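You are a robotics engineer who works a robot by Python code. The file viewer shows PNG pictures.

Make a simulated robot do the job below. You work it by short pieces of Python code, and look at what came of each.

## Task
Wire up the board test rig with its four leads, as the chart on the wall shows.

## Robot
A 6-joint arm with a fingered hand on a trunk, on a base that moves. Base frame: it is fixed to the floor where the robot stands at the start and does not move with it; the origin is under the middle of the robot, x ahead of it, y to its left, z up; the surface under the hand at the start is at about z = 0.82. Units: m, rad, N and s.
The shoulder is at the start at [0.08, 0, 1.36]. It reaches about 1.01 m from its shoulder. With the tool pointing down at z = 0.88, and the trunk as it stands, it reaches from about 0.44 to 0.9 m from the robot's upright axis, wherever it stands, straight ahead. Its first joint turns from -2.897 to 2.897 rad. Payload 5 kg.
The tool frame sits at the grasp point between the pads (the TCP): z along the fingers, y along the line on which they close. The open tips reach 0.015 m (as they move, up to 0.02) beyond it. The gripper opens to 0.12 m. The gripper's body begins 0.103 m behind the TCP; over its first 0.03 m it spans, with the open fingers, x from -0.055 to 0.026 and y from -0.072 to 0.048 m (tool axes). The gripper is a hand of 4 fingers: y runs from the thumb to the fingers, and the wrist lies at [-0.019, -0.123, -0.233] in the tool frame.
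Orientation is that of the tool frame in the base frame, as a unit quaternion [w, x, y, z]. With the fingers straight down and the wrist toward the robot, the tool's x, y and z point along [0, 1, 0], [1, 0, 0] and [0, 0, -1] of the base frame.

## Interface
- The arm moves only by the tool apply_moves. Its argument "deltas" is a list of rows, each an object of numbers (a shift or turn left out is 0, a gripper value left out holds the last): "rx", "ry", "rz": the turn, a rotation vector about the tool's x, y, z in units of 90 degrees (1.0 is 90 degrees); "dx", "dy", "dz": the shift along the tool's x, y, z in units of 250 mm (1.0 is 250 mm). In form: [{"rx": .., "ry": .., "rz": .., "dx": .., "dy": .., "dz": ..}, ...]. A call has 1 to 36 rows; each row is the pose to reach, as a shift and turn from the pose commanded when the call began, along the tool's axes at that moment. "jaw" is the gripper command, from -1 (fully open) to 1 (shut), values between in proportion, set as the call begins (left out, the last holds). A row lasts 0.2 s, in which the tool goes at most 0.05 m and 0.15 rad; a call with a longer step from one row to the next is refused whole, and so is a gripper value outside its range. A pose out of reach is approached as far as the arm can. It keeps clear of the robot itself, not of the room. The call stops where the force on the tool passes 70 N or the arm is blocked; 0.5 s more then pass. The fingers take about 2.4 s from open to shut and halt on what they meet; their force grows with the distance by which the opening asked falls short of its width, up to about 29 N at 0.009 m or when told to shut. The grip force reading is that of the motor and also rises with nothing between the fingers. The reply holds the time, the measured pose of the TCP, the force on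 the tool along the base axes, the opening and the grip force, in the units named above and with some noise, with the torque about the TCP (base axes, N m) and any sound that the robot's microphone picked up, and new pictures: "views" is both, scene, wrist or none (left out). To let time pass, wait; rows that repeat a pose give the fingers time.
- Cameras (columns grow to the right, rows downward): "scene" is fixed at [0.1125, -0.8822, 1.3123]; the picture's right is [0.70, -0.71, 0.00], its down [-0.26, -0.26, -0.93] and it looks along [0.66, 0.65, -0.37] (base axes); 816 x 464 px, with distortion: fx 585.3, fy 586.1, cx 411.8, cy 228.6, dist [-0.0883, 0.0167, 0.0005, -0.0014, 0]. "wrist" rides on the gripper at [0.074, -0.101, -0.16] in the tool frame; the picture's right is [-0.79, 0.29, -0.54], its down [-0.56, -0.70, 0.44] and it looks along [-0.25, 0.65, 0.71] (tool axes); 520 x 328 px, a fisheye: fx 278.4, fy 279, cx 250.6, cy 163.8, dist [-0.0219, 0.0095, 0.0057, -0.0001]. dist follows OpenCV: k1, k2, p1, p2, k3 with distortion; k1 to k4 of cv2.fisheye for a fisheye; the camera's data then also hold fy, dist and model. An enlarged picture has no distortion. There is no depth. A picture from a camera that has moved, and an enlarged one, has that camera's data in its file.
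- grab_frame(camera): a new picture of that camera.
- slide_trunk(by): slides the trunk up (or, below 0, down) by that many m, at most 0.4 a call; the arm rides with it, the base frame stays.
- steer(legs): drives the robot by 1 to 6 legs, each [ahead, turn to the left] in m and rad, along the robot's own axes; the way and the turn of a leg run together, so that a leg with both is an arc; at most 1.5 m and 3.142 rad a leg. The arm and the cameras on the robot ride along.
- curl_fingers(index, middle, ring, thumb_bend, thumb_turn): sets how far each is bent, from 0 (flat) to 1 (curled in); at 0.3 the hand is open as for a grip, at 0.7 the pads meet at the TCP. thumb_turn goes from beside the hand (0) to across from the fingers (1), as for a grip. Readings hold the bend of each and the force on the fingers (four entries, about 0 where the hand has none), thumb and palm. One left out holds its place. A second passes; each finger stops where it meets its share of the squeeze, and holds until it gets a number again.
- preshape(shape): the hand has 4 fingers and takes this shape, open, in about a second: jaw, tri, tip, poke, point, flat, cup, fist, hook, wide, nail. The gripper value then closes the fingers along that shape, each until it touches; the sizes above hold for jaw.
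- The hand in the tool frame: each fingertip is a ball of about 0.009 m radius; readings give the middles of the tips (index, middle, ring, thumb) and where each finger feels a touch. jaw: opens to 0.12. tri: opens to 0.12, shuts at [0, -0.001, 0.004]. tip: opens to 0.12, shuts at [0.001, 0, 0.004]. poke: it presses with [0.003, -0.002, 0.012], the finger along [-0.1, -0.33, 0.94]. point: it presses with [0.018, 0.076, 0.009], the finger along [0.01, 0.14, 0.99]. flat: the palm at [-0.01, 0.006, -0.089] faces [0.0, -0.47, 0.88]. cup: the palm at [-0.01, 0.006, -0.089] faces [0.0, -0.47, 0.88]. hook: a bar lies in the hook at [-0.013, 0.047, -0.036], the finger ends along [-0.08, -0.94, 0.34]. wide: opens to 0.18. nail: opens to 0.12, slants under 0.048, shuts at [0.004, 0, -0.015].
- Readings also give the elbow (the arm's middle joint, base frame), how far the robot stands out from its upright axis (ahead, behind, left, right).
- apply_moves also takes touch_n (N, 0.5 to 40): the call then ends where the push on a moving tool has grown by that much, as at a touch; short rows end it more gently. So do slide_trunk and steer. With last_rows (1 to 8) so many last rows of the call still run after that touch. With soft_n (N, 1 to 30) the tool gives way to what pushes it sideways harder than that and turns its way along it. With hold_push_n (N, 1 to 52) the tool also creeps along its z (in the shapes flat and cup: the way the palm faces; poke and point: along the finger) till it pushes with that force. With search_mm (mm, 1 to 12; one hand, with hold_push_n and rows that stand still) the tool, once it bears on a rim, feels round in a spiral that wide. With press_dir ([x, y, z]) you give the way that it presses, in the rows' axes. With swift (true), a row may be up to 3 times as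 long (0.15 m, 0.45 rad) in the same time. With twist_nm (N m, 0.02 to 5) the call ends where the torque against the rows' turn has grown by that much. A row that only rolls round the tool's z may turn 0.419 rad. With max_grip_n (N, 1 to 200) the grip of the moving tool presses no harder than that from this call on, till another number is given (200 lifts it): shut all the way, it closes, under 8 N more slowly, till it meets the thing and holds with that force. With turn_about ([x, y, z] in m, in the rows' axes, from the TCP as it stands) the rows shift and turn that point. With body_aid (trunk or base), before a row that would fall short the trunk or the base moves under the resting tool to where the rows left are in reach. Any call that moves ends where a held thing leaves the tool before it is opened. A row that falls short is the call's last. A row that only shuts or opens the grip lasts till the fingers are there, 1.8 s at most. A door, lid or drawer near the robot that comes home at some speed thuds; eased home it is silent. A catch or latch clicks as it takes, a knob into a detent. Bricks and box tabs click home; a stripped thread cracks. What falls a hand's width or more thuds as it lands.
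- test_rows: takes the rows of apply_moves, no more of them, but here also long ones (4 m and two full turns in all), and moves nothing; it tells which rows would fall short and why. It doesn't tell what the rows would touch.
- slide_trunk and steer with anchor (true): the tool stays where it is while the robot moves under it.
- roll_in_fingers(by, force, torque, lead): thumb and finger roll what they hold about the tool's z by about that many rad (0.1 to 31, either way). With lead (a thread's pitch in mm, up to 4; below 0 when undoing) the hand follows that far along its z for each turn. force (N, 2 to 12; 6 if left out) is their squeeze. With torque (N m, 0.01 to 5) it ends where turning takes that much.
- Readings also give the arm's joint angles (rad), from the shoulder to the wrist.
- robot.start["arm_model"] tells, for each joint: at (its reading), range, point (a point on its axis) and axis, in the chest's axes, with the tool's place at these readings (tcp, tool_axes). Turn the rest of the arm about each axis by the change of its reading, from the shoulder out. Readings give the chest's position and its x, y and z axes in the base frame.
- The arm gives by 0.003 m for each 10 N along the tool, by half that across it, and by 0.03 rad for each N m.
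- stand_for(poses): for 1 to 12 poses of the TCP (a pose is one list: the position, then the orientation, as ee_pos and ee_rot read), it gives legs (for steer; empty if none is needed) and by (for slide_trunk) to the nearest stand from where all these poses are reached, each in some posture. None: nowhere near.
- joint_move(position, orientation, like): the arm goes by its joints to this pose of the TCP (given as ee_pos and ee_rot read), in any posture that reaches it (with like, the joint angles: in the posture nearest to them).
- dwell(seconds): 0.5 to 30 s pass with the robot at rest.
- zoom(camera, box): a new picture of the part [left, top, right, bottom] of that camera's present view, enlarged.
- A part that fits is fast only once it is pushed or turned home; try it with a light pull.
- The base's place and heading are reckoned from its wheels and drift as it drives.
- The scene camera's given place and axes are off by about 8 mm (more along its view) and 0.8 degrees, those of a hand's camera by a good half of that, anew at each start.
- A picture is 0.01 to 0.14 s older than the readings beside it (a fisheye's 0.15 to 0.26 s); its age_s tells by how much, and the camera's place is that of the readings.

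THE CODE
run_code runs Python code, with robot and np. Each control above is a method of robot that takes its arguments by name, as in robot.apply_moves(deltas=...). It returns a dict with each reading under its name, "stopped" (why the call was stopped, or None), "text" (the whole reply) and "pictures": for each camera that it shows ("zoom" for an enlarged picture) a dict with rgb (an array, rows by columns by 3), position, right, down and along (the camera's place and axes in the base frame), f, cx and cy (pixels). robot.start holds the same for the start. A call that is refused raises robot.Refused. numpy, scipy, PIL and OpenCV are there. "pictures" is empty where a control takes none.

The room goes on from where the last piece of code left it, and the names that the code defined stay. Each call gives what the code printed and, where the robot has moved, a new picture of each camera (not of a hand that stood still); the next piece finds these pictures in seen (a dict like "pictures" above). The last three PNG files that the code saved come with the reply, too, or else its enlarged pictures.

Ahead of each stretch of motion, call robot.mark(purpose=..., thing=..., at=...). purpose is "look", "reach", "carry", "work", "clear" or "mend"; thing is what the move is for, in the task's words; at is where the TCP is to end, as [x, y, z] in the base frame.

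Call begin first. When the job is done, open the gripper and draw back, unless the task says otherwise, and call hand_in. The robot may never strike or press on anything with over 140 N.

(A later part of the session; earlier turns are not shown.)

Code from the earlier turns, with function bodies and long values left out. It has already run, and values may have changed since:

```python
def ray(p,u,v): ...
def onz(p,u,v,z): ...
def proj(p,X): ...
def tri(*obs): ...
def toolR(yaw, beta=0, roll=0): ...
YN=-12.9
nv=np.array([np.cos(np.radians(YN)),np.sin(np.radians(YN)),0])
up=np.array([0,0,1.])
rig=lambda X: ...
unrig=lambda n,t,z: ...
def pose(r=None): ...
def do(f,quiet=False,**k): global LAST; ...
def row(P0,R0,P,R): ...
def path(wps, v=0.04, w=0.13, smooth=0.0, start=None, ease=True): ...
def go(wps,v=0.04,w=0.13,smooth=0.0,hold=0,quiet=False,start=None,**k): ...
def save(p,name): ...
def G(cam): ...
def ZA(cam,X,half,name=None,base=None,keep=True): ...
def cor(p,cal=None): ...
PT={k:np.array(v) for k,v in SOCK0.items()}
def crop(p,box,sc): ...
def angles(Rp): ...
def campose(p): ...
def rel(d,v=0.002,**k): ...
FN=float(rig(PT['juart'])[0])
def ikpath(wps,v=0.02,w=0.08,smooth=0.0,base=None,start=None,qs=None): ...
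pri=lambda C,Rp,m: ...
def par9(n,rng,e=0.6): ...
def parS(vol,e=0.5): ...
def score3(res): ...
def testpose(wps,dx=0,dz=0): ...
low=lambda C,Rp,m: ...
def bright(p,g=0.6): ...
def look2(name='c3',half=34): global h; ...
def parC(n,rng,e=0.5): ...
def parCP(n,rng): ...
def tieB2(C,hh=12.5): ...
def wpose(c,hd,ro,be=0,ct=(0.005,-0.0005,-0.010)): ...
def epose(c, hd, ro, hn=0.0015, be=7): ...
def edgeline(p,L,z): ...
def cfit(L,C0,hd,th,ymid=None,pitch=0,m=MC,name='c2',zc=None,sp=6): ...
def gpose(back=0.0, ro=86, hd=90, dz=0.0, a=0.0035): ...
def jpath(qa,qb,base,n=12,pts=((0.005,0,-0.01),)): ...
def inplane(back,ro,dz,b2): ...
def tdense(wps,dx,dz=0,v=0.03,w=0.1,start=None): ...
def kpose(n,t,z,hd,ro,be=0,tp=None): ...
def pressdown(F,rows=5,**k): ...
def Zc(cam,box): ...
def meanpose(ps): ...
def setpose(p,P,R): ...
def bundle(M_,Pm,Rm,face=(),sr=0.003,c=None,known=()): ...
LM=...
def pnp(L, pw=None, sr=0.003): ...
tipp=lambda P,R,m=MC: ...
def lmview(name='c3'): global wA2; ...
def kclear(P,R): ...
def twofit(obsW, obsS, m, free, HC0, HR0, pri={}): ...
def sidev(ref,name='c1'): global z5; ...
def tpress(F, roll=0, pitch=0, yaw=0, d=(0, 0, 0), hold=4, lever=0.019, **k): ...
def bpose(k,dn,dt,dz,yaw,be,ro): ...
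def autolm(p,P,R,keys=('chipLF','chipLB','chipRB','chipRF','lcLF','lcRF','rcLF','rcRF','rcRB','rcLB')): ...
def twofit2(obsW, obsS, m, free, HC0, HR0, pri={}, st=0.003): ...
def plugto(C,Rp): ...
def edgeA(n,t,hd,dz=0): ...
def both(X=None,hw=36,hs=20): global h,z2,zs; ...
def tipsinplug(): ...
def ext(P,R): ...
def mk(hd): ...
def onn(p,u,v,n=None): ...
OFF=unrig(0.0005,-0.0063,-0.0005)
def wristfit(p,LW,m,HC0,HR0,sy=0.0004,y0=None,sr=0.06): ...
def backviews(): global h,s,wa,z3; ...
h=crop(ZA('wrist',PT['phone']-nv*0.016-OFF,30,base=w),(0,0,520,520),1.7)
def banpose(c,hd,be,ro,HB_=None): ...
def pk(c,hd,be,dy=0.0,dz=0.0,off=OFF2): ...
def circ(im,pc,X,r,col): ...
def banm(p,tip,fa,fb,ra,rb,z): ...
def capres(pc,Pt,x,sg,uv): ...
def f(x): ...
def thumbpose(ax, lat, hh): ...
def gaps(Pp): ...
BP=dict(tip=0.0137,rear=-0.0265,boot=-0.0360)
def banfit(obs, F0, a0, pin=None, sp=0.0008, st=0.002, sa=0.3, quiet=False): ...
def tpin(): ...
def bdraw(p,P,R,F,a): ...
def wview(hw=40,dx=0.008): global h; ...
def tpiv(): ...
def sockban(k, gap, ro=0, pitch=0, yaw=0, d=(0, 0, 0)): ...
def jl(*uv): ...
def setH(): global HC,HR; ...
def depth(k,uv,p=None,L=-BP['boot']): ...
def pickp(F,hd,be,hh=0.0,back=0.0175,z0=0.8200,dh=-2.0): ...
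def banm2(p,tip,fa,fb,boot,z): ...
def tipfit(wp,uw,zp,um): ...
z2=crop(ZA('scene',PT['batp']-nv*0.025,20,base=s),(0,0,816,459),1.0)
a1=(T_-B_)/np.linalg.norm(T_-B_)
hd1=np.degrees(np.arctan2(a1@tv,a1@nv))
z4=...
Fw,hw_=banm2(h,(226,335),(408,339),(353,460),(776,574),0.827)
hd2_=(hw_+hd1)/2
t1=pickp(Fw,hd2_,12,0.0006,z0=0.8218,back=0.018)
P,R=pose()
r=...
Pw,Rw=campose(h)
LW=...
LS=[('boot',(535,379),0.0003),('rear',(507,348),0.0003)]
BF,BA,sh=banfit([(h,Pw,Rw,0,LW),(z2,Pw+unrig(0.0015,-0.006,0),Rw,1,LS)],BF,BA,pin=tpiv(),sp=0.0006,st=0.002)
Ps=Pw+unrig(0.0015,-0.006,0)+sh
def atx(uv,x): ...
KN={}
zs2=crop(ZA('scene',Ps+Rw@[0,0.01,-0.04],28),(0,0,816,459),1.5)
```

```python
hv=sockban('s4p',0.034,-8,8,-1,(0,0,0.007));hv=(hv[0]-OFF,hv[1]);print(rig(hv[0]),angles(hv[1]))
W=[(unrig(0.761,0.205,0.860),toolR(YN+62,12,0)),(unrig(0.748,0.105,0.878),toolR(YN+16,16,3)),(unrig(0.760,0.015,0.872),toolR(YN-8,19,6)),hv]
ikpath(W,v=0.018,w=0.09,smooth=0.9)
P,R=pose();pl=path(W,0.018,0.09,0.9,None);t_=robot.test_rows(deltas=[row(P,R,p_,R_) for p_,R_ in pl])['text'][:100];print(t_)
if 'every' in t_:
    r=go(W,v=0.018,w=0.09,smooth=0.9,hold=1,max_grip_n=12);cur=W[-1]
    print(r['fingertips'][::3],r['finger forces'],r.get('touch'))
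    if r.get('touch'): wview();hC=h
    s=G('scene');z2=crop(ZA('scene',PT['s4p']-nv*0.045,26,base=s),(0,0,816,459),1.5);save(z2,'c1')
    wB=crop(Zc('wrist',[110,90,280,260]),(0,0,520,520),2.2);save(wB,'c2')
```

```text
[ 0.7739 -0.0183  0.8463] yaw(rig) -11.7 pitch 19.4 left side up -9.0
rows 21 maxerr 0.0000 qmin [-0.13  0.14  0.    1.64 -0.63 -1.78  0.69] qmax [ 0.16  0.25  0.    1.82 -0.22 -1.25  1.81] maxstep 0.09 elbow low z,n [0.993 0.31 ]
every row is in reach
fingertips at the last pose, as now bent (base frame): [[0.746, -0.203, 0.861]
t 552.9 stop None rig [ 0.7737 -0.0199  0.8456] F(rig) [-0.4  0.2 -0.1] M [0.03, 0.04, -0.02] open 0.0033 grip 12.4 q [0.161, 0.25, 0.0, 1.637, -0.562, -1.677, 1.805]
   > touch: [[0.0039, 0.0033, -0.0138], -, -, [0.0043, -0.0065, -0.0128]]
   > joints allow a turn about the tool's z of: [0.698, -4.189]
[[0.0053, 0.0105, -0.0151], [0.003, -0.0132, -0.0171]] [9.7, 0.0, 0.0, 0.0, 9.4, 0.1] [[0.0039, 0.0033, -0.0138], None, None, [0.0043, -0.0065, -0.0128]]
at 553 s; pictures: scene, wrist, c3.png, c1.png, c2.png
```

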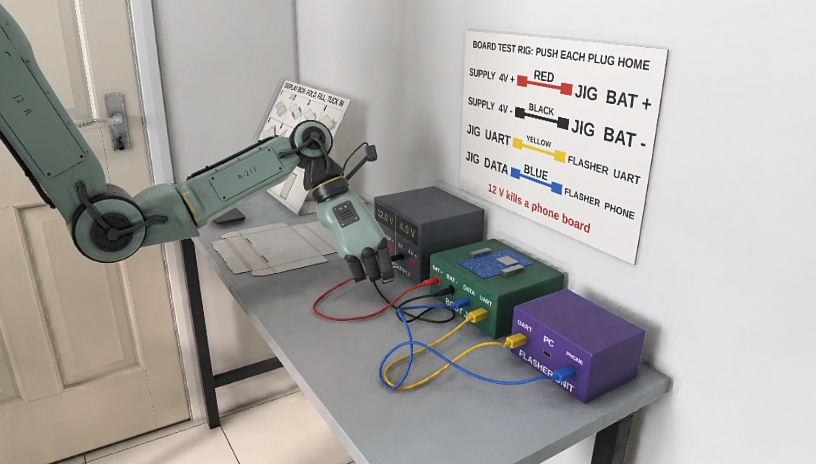

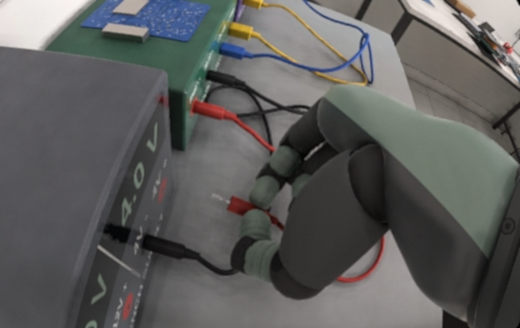

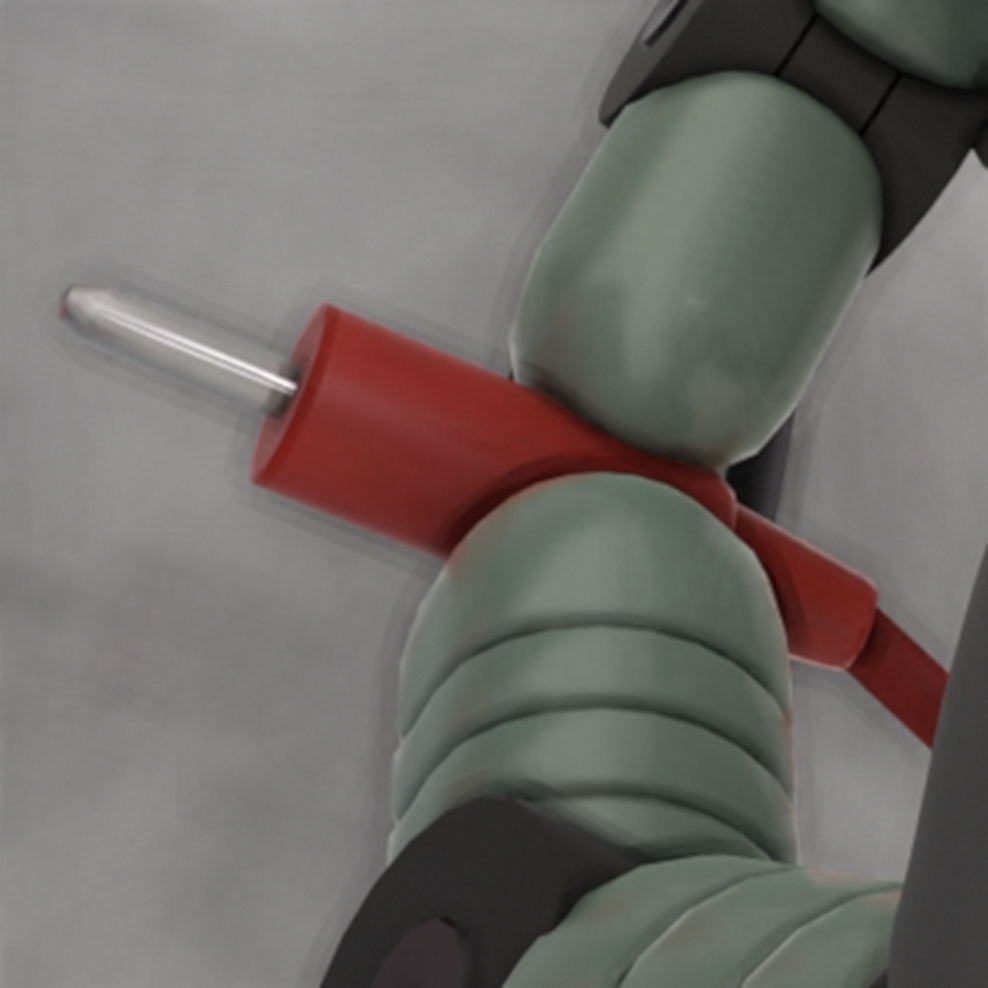

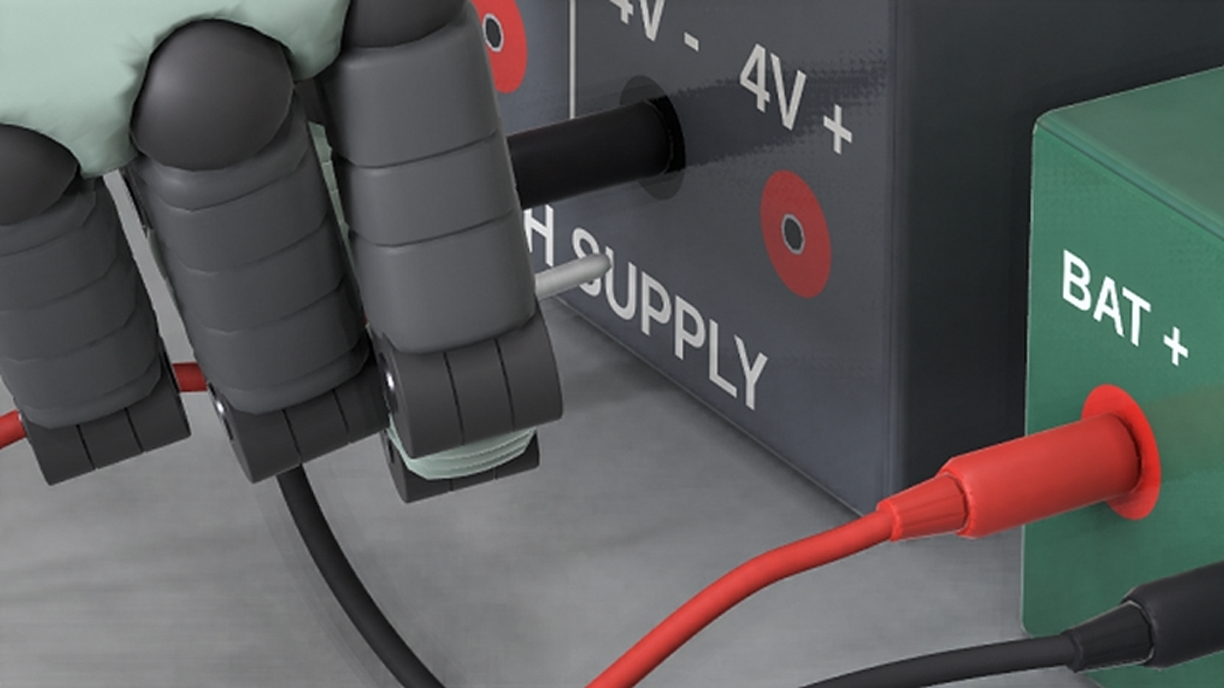

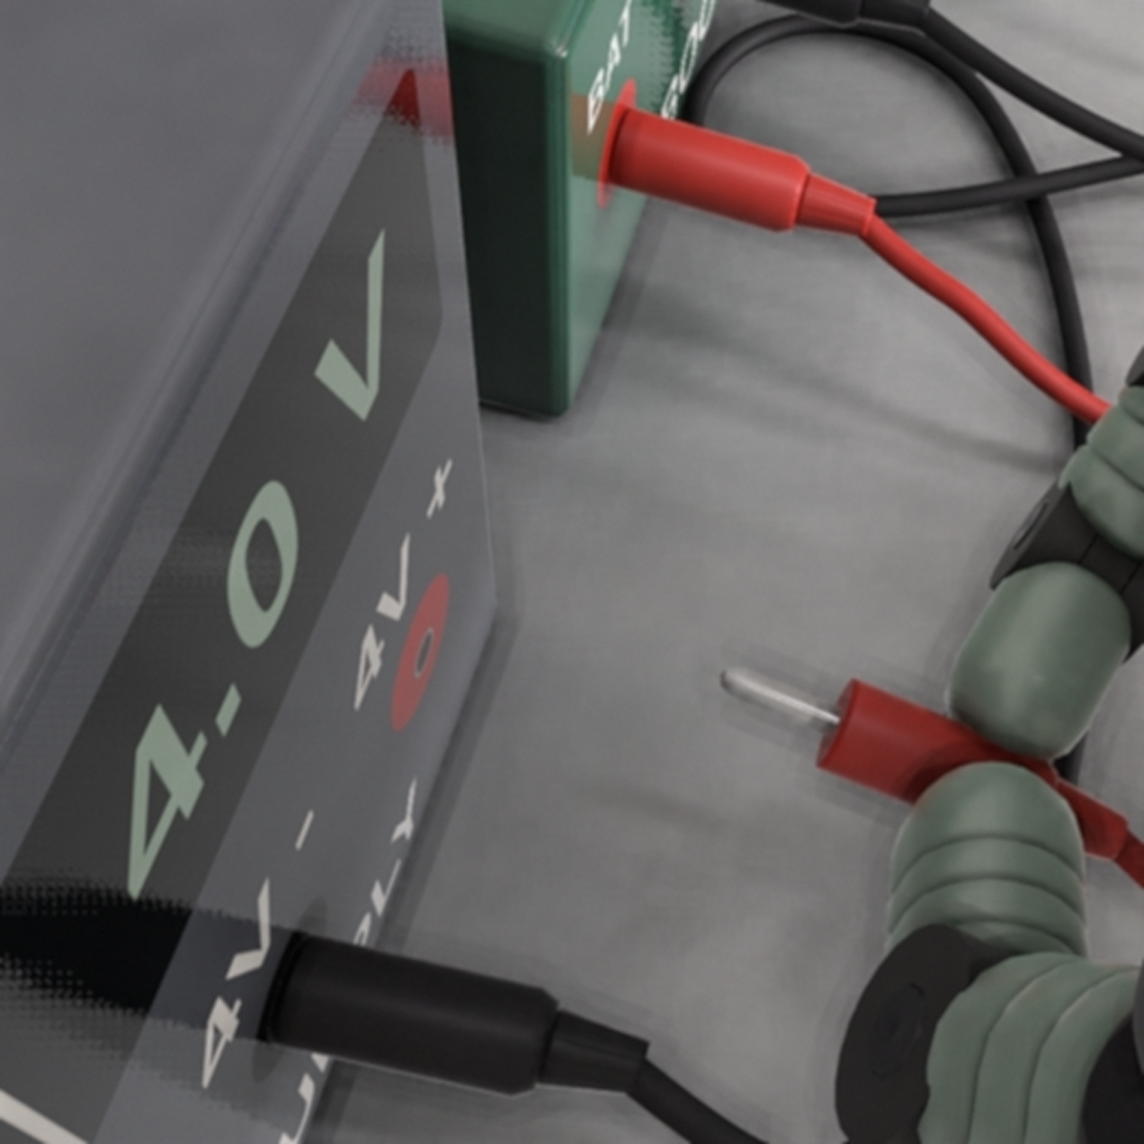

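```python
wC=crop(Zc('wrist',[95,0,255,160]),(0,0,520,520),2.0);save(wC,'c2')
wD=crop(Zc('wrist',[70,218,180,328]),(0,0,520,520),1.6);save(wD,'c3')
```

```text
at 553 s; pictures: c2.png, c3.png
```

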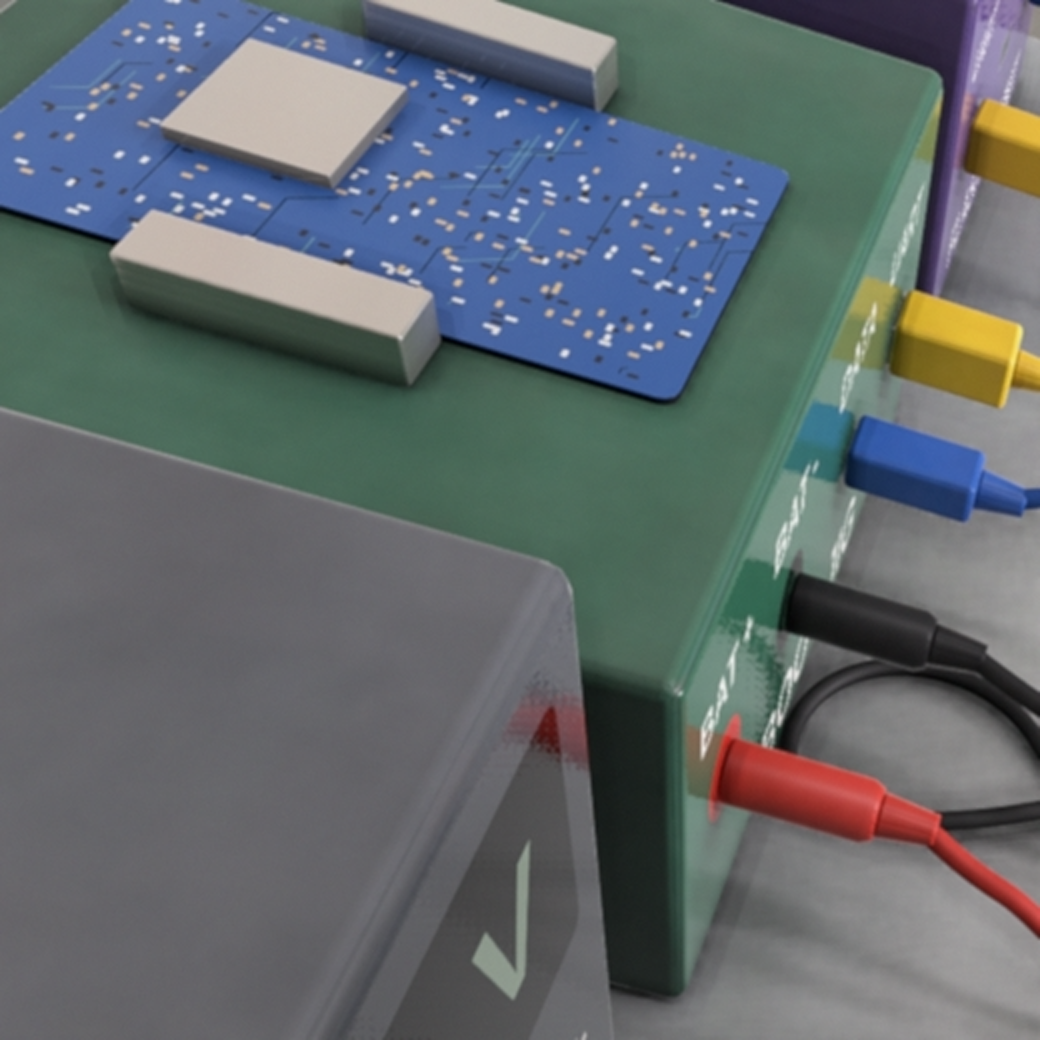

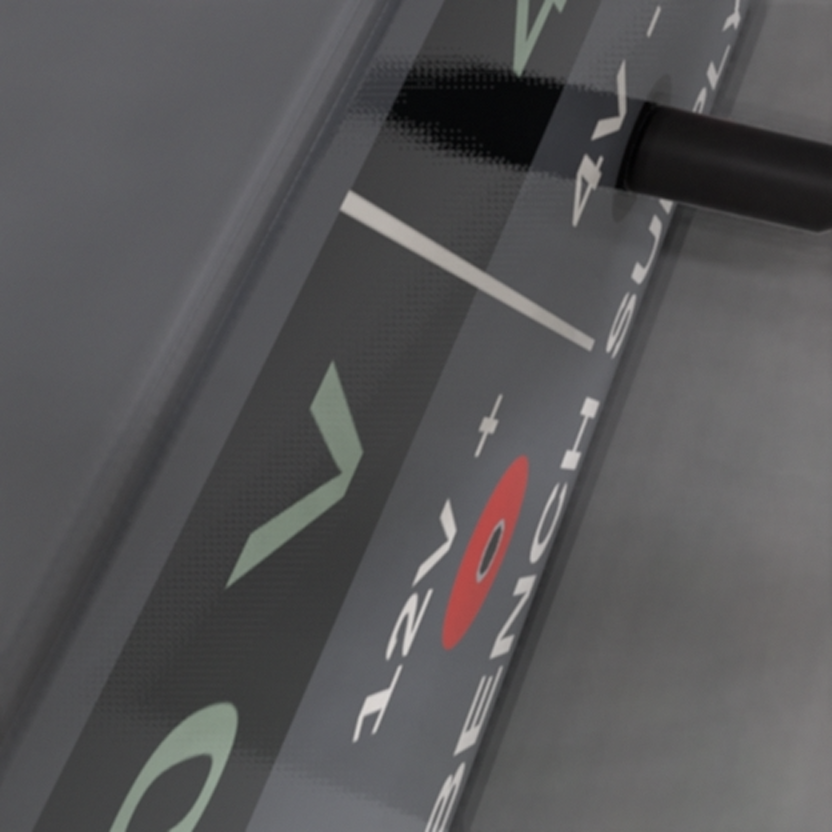

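```python
Lm=[(PT['s4p'],wB,(424,654)),('plus4',wB,(440,488)),('min4',wB,(305,830)),('dot4',wB,(229,709)),('lineT',wD,(345,200)),('lineB',wD,(592,347)),(PT['s12p'],wD,(491,551)),('plus12',wD,(488,426)),
 ('chipLF',wC,(329,174)),('chipRF',wC,(405,87)),('lcLF',wC,(401,337)),('lcRF',wC,(432,292)),('rcLF',wC,(595,69)),('bLT',wC,(975,482))]
Pb,Rb_=pnp(Lm,sr=0.003)
hT=setpose(hC,Pb,Rb_)
X,e=tri((cor(hT),63,303),(cor(z2),609,261));print('tip tri',rig(X),e,(rig(X-PT['s4p'])*1000).round(1))
LW=[('tip',(63,303),0.0002),('rim',(328,305),0.0002),('rim',(252,480),0.0002),('side',(510,379),0.0002),('side',(445,559),0.0002),('boot',(860,628),0.0004)]
LS=[('tip',(609,261),0.0002),('pin',(537,274),0.0003),('pin',(538,300),0.0003)]
F_,A_,sh=banfit([(hT,Pb,Rb_,0,LW),(z2,Pb,Rb_,1,LS)],BF,BA,pin=np.array([0.004,-0.0016,-0.0125]),sp=0.0006,sa=0.1,st=0.0003)
tipw=Pb+Rb_@(F_+A_*BP['tip']);print('tip - socket',(rig(tipw-PT['s4p'])*1000).round(1),angles(np.c_[Rb_@A_,Rb_[:,1],Rb_[:,2]]))
BF,BA=F_,A_
wT=cor(setpose(wB,Pb,Rb_))
X,e=tri((wT,869,217),(cor(z2),888,521));LM['rboot']=X;print(rig(X),e)
LM['kboot']=onz(wT,641,1064,0.857);print(rig(LM['kboot']))
def gapto(p_,R_,c,hw,r_,t0):
    return round(min(np.hypot(rig(p_+R_@(c+[x,0,0]))[1]-t0,rig(p_+R_@(c+[x,0,0]))[2]-0.8573) for x in (-hw,0,hw))*1000-r_-5.3,1)
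for ro in (-12,-15,-18,-21):
    p_,R_=sockban('s4p',-0.0137,ro,0,-1)
    print(ro,rig(p_),angles(R_),'thumb',[gapto(p_,R_,np.array([0,y,-0.025]),0.011,10.5,0.013) for y in (-0.038,-0.043)],'thumb mid',gapto(p_,R_,np.array([0.001,-0.032,-0.021]),0.004,10.5,0.013),'iPIP',[gapto(p_,R_,np.array([0.008,y,-0.043]),0.01,9.5,-0.104) for y in (0.048,0.055)],'front n',[rig(p_+R_@np.array(v))[0] for v in ([0.013,-0.038,-0.02],[0.026,-0.072,-0.103],[0.02,0.048,-0.043],[0.026,0.04,-0.09])])
```

```text
off(rig) mm [ 0.85 -3.68  0.28] rot [ 0.05 -0.48 -0.34] sd [0.09 0.13 0.27] res [-1.6  2.  -0.5 -0.2  0.2 -1.1 -0.6  2.  -0.8 -1.2  1.4 -1.   0.4  1.   0.8 -0.8  0.5  0.4  1.3 -1.1  0.9 -0.8  0.8 -0.7 -1.1 -1.8 -1.7  2.6]
tip tri [ 0.8064 -0.029   0.8627] [0.0005, 0.0005] [-33.   -4.1   5.4]
front(tool) [21.6 -2.1 -6.6] left 2.8 up -14.8 sd [0.13 0.17 0.24] [0.6 0.9] shift [ 0.5 -0.4 -0.2] res [-0.  -0.9 -1.1 -0.2  0.  -0.   0.4  0.3  0.6 -0.2 -0.9  1.4 -1.7  1.1 -0.3 -2.1  0.6  1.4 -1.7 -0.6 -1.  -0.4]
tip - socket [-33.4  -4.    5.5] yaw(rig) -6.9 pitch 5.8 left side up -8.7
[ 0.8034 -0.1039  0.8567] [0.0, 0.0]
[0.8039 0.0124 0.857 ]
-12 [ 0.8201 -0.023   0.8454] yaw(rig) -6.9 pitch 13.9 left side up -12.0 thumb [np.float64(1.4), np.float64(2.5)] thumb mid 0.4 iPIP [np.float64(17.5), np.float64(11.2)] front n [np.float64(0.8300122117317515), np.float64(0.8233236027244681), np.float64(0.825099751593724), np.float64(0.8192533742325268)]
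-15 [ 0.8201 -0.0224  0.8455] yaw(rig) -7.6 pitch 13.6 left side up -15.0 thumb [np.float64(3.3), np.float64(4.5)] thumb mid 2.1 iPIP [np.float64(15.2), np.float64(8.6)] front n [np.float64(0.8299948552361952), np.float64(0.8232246685996755), np.float64(0.8250793803540117), np.float64(0.8191895012949464)]
-18 [ 0.8202 -0.0217  0.8456] yaw(rig) -8.3 pitch 13.2 left side up -18.0 thumb [np.float64(5.3), np.float64(6.4)] thumb mid 3.8 iPIP [np.float64(13.1), np.float64(6.3)] front n [np.float64(0.8299759496250614), np.float64(0.8231236311260789), np.float64(0.8250617283355751), np.float64(0.8191285457469462)]
-21 [ 0.8202 -0.0211  0.8458] yaw(rig) -9.0 pitch 12.8 left side up -21.0 thumb [np.float64(7.1), np.float64(8.3)] thumb mid 5.5 iPIP [np.float64(10.8), np.float64(4.0)] front n [np.float64(0.8299555467173159), np.float64(0.8230207672403708), np.float64(0.8250468439213694), np.float64(0.8190706746634462)]
at 553 s; pictures: none, as the robot has not moved
```

```python
t0=sockban('s4p',0.020,-16,2,-2,(0,-0.0005,0.0025));t1=sockban('s4p',0.005,-18,0,-1)
r=go([t0,t1],v=0.007,w=0.05,smooth=0.7,hold=1,start=(Pb,Rb_),touch_n=2.5);cur=t1
print(r['fingertips'][::3],r['finger forces'])
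wview(56,0.018)
s=G('scene');z2=crop(ZA('scene',PT['s4p']-nv*0.02,18,base=s),(0,0,816,459),1.5);save(z2,'c1')
wC=crop(Zc('wrist',[140,0,300,160]),(0,0,520,520),2.0);save(wC,'c2')
```

```text
t 554.9 stop None rig [ 0.8013 -0.0166  0.8454] F(rig) [ 0.  -0.9  0.4] M [-0.01, 0.03, -0.01] open 0.0029 grip 11.7 q [0.257, 0.358, 0.0, 1.534, -0.347, -1.698, 1.637]
   > touch: [[0.0045, 0.0039, -0.0126], -, -, [0.0042, -0.0062, -0.0125]]
   > joints allow a turn about the tool's z of: [0.873, -4.363]
[[0.0053, 0.0105, -0.0151], [0.003, -0.0132, -0.0171]] [10.4, 0.0, 0.0, 0.0, 10.1, 0.0]
at 555 s; pictures: scene, wrist, c3.png, c1.png, c2.png
```

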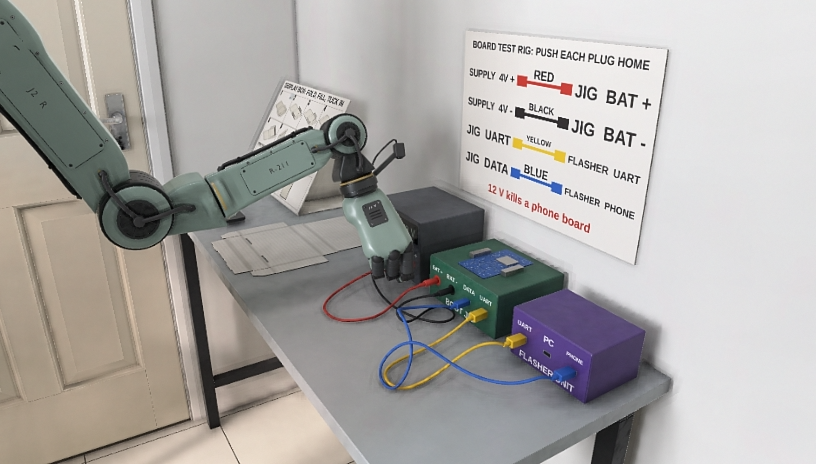

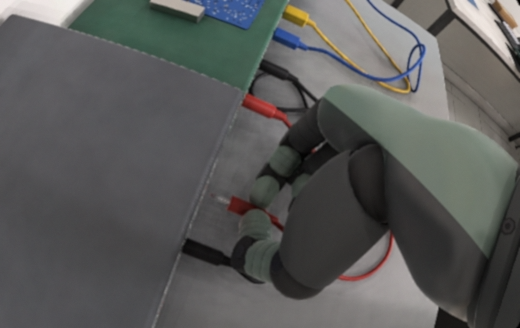

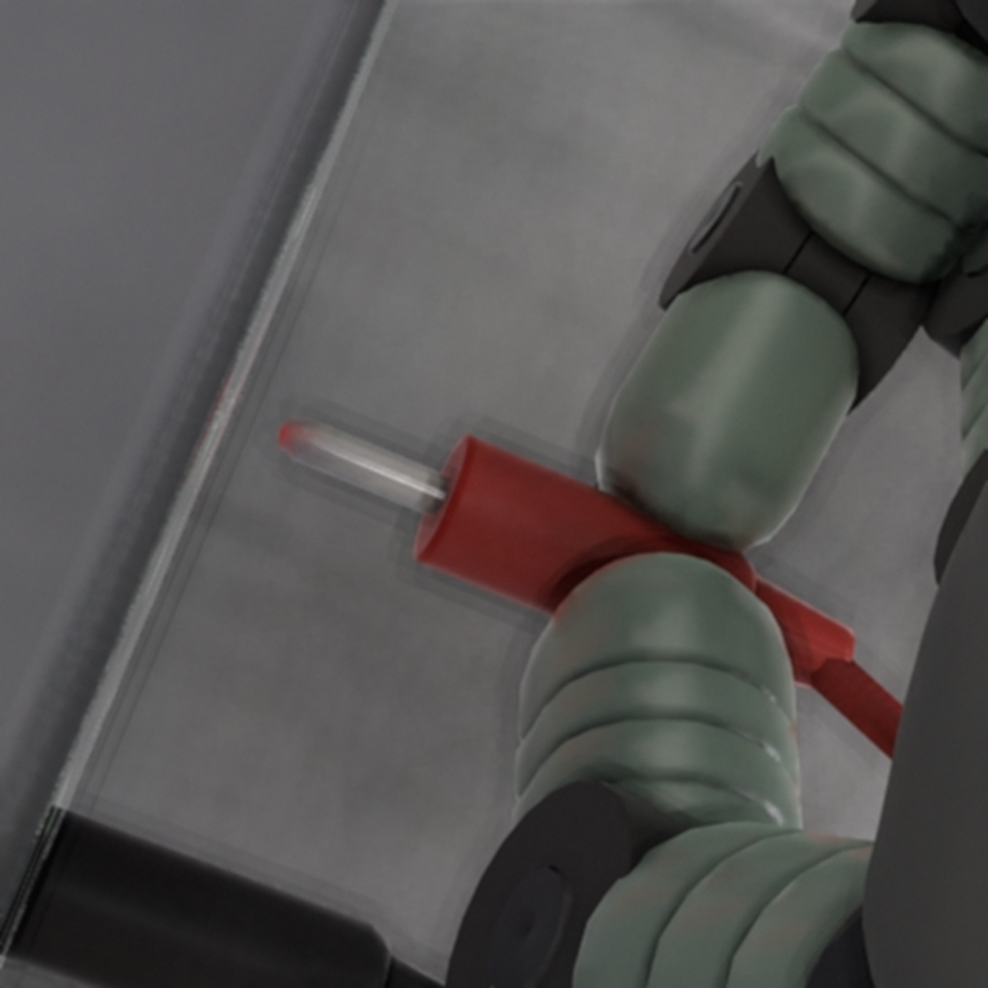

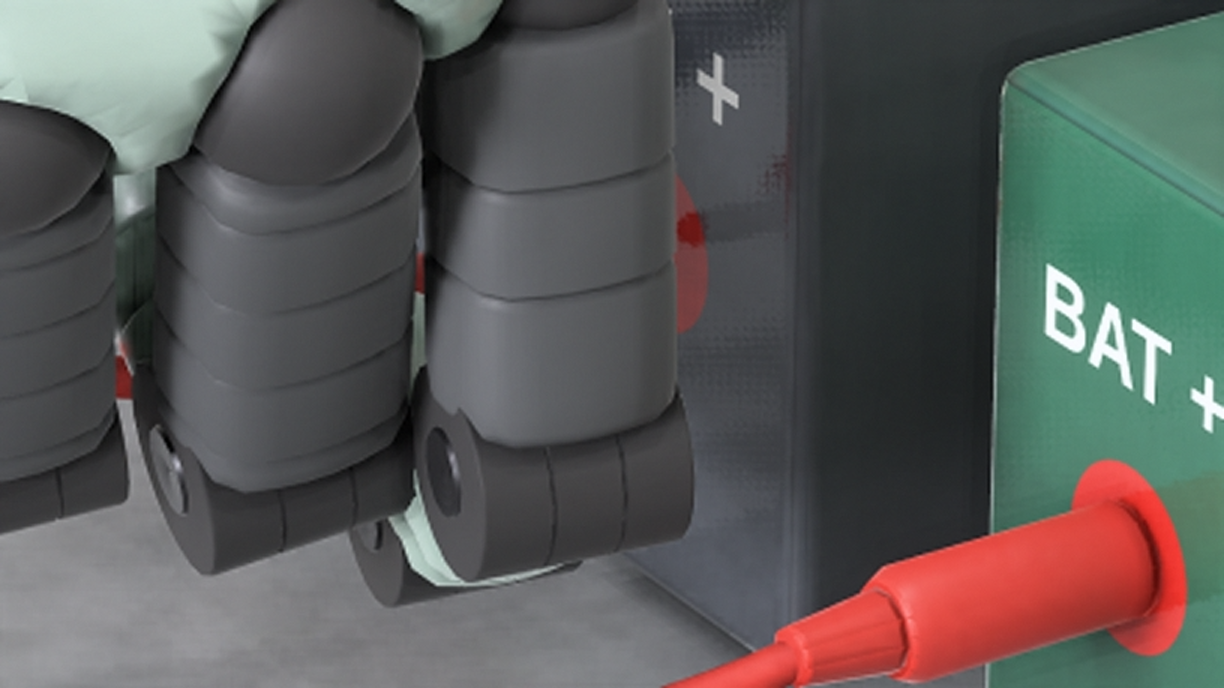

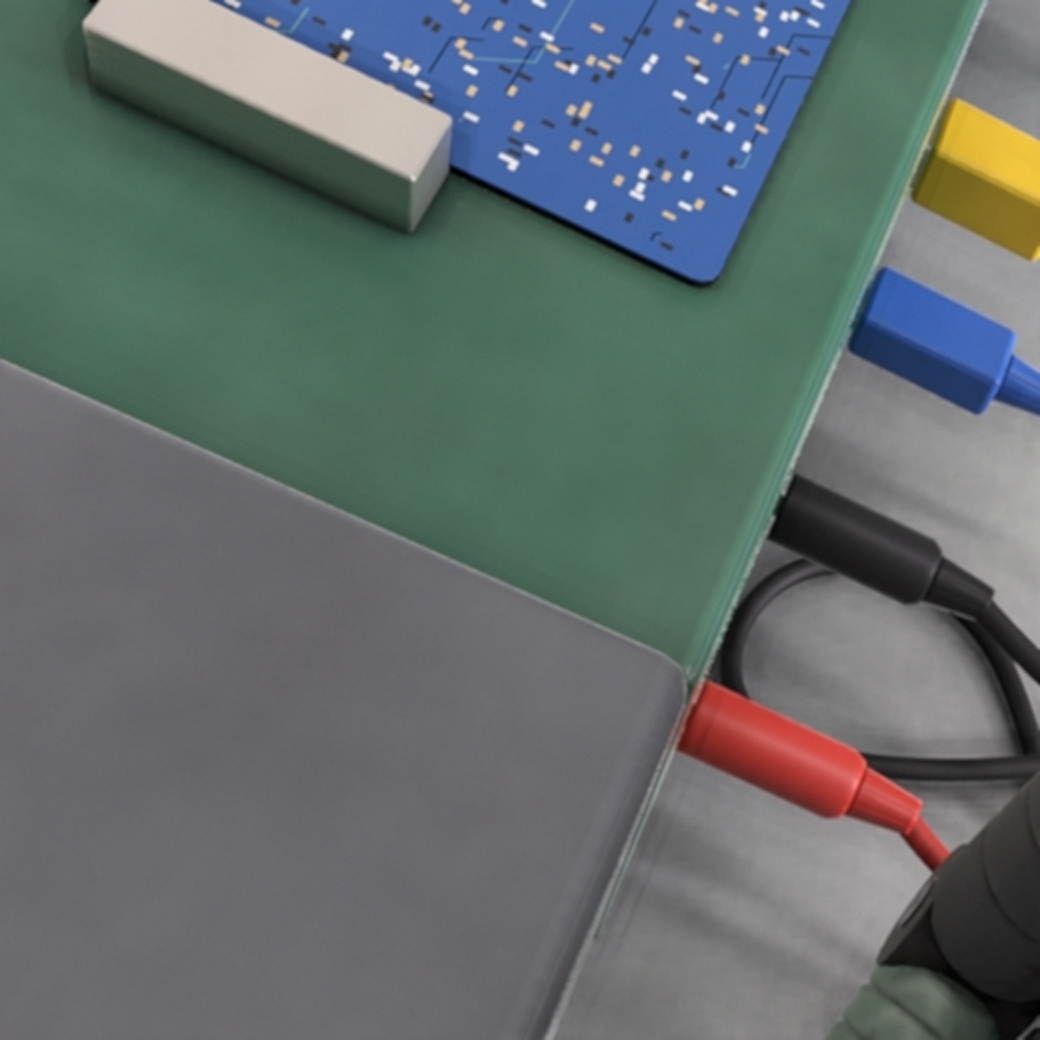

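```python
Lm=[('lcLF',wC,(414,178)),('lcRF',wC,(450,120)),('bLT',wC,(999,379)),('bRT',wC,(1014,335)),('rboot',wC,(914,816)),(PT['s4m']-nv*0.0008,h,(36,882)),(PT['batp']-nv*0.0008,wC,(693,717))]
Pb,Rb_=pnp(Lm,sr=0.003)
hT=setpose(h,Pb,Rb_)
tipw=Pb+Rb_@(BF+BA*BP['tip']);print('model tip - socket',(rig(tipw-PT['s4p'])*1000).round(1),proj(cor(hT),tipw),proj(cor(z2),tipw+2*nv*(FN-tipw@nv)),'socket in wrist',proj(cor(hT),PT['s4p']))
X,e=tipfit(hT,(280,434),z2,(680,232));print('mirror',(rig(X-PT['s4p'])*1000).round(1),e)
print(rig(Pb),rig(cur[0]),angles(Rb_),angles(cur[1]))
```

```text
off(rig) mm [-0.96 -5.44  1.32] rot [-0.15 -0.58 -0.05] sd [0.14 0.18 0.37] res [ 1.6  0.4  2.3 -1.3 -0.  -0.7 -0.  -1.6 -3.2  0.9  0.7  0.7 -1.1  1.3]
model tip - socket [-4.8  0.1 -0.2] [281.5042 432.7729] [696.6089 229.6793] socket in wrist [225.7345 408.5019]
mirror [-4.1  0.6 -0.3] [-0.73  0.11  0.72 -0.09]
[ 0.8017 -0.0218  0.8454] [ 0.8015 -0.0217  0.8456] yaw(rig) -8.0 pitch 13.4 left side up -17.9 yaw(rig) -8.3 pitch 13.2 left side up -18.0
at 555 s; pictures: none, as the robot has not moved
```

```python
robot.mark(purpose='work',thing='red plug into SUPPLY 4V+',at=[float(x) for x in sockban('s4p',-0.0137,-18,0,-1)[0]-OFF])
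t1=(Pb+unrig(0.0125,-0.0002,0.0003),Rb_)
r=go([t1],v=0.0015,w=0.02,hold=1,start=(Pb,Rb_),touch_n=3.0)
print(r['fingertips'][::3],r['finger forces'])
wview(56,0.018)
wC=crop(Zc('wrist',[150,0,310,160]),(0,0,520,520),2.0);save(wC,'c2')
```

```text
t 557.1 stop stopped in row 8: the force on the tool changed by as much as was asked; the commanded pose now lies on the row's line, as far along as the tool got rig [ 0.8101 -0.0163  0.8457] F(rig) [-0.2 -0.   0.5] M [0.0, -0.01, 0.01] open 0.003 grip 11.3 q [0.258, 0.377, 0.0, 1.506, -0.347, -1.686, 1.641]
   > touch: [[0.0038, 0.0044, -0.012], -, -, [0.0044, -0.0061, -0.0124]]
   > joints allow a turn about the tool's z of: [1.571, -4.189]
   > stopped in row 8: the force on the tool changed by as much as was asked; the commanded pose now lies on the row's line, as far along as the tool got
[[0.0047, 0.0099, -0.014], [0.003, -0.0132, -0.0171]] [10.7, 0.1, 0.1, 0.0, 10.0, 0.0]
at 557 s; pictures: scene, wrist, c3.png, c2.png
```

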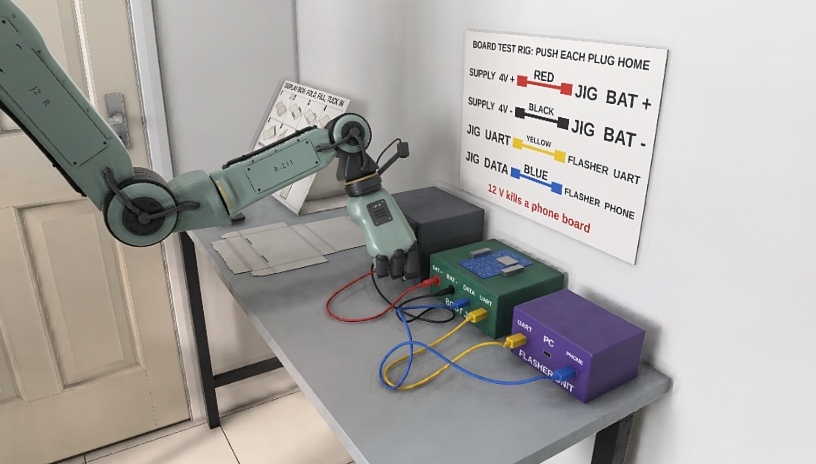

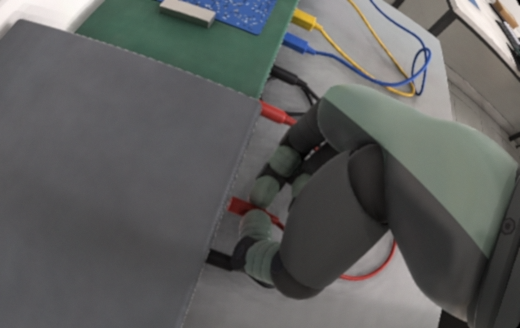

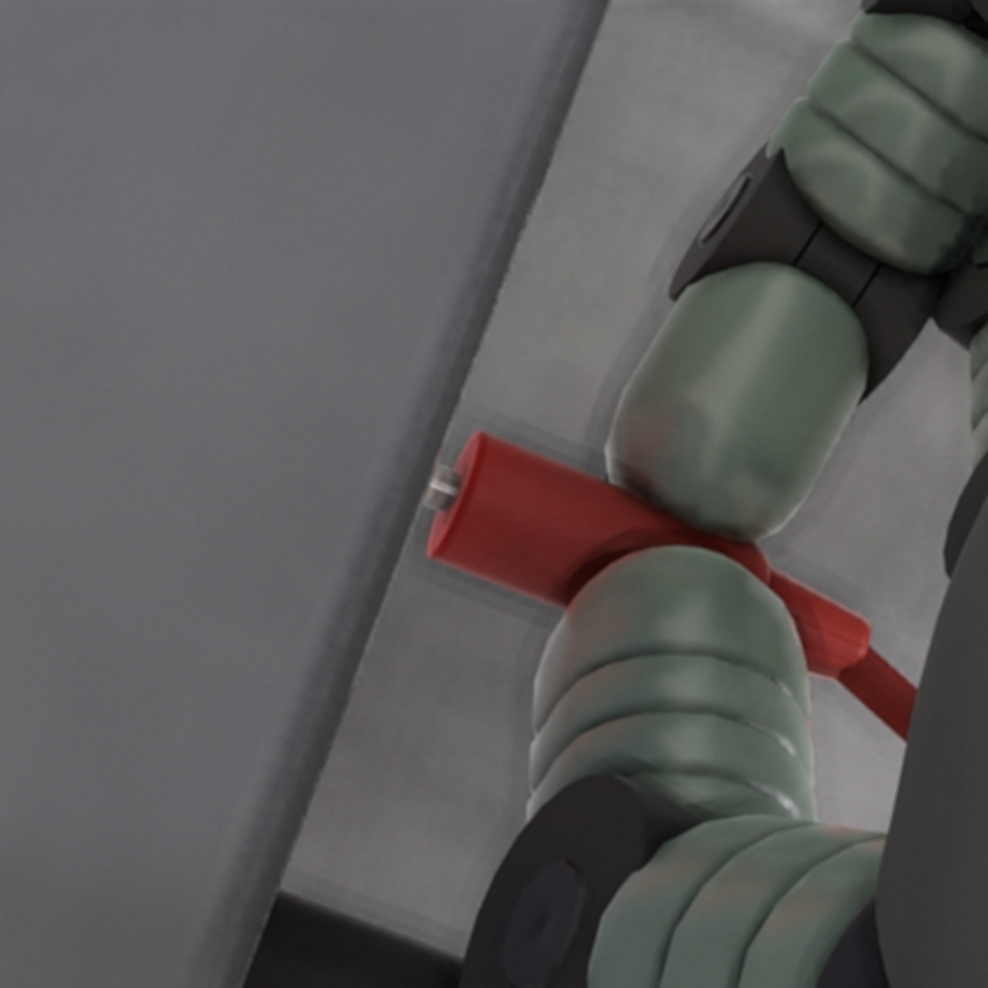

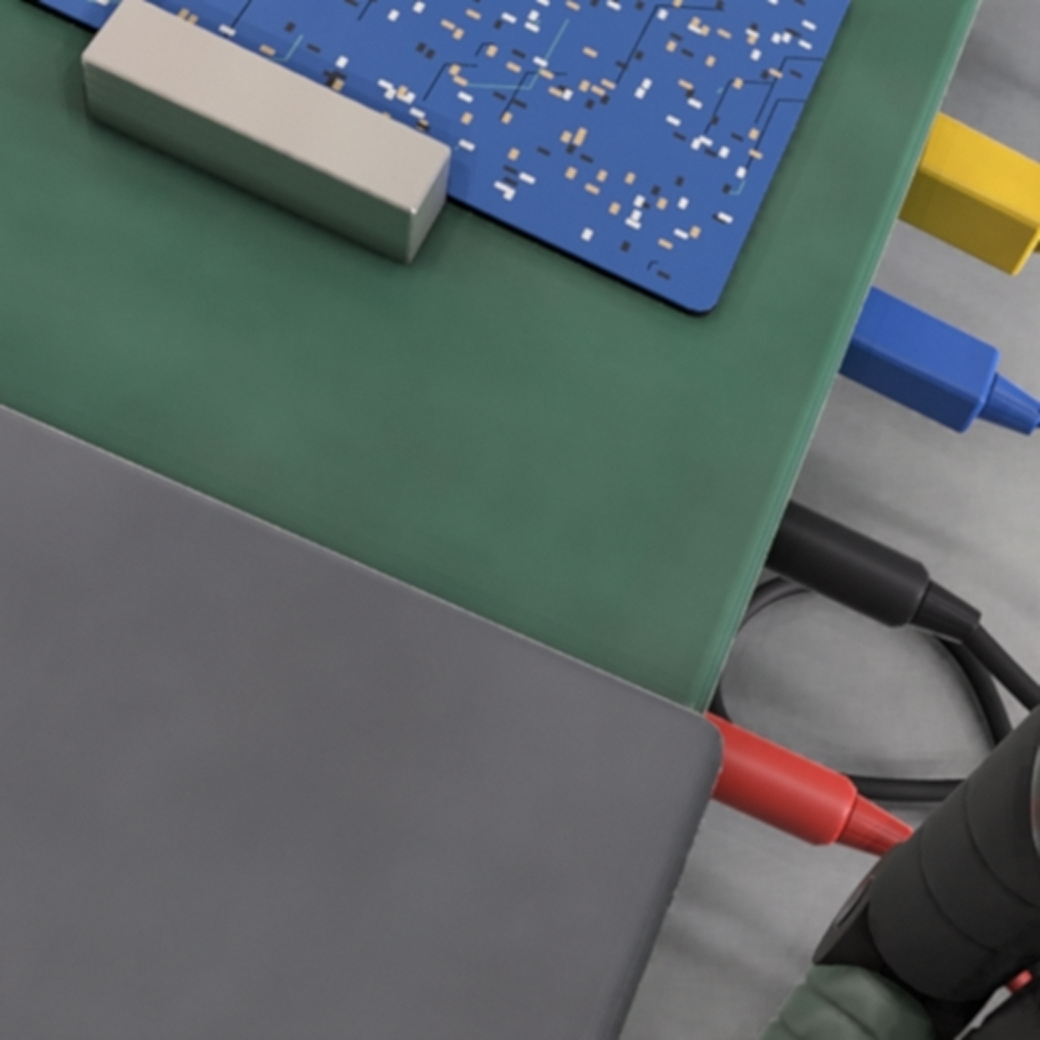

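```python
setH()
r=tpress(15,d=(0,0.0003,0.0),hold=11,lever=0.010,max_grip_n=13)
wview(56,0.0)
```

```text
t 559.9 stop None rig [ 0.8188 -0.0164  0.8457] F(rig) [-13.1  -1.7   1.6] M [-0.05, -0.17, -0.05] open 0.003 grip 12.9 q [0.257, 0.4, 0.0, 1.466, -0.347, -1.676, 1.648]
   > mean force: [-10.97, 2.15, 1.55]
   > touch: [[0.005, 0.0035, -0.0124], -, -, [0.0023, -0.0067, -0.0126]]
   > joints allow a turn about the tool's z of: [1.571, -4.014]
moved [ 8.8 -0.1  0. ] [11.5, 0.0, 0.0, 0.1, 12.0, 0.0] [[0.0058, 0.0103, -0.0144], [0.0013, -0.0126, -0.0172]] [[0.005, 0.0035, -0.0124], None, None, [0.0023, -0.0067, -0.0126]]
at 560 s; pictures: scene, wrist, c3.png
```

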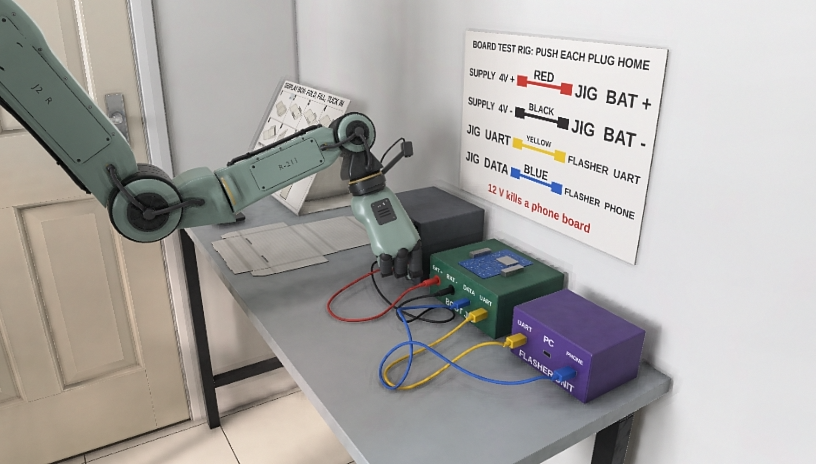

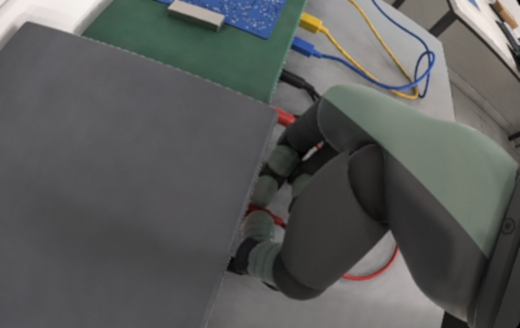

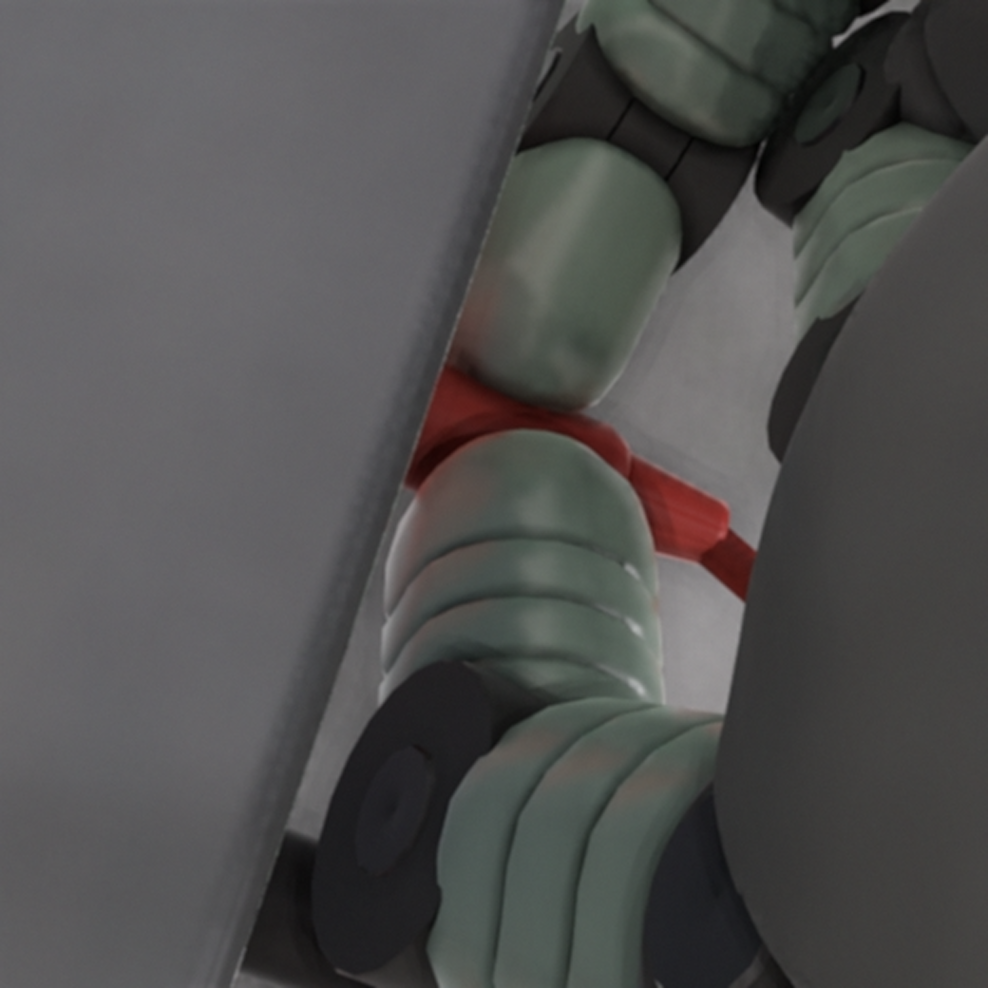

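```python
Pw,Rw=campose(h);hT=setpose(h,Pw+unrig(-0.0003,-0.0055,0.0008),Rw);print((rig(onz(cor(hT),714,533,0.857)-PT['s4p'])*1000).round(1))
r=tpress(17,d=(0,0.0010,0.0007),hold=5,lever=0.006)
wview(56,0.0)
```

```text
[-41.6  -1.   -0.3]
t 561.5 stop None rig [ 0.8205 -0.0159  0.8473] F(rig) [-13.6  -0.6   2.6] M [-0.06, -0.13, -0.04] open 0.003 grip 12.1 q [0.255, 0.41, 0.0, 1.452, -0.347, -1.674, 1.651]
   > mean force: [-13.35, 1.87, 1.79]
   > touch: [[0.0044, 0.0041, -0.0123], -, -, [0.003, -0.0062, -0.0108]]
   > joints allow a turn about the tool's z of: [1.571, -3.84]
moved [1.6 0.5 1.6] [11.8, 0.1, 0.0, 0.0, 12.0, 0.1] [[0.0058, 0.0103, -0.0144], [0.0017, -0.0124, -0.0166]] [[0.0044, 0.0041, -0.0123], None, None, [0.003, -0.0062, -0.0108]]
at 562 s; pictures: scene, wrist, c3.png
```

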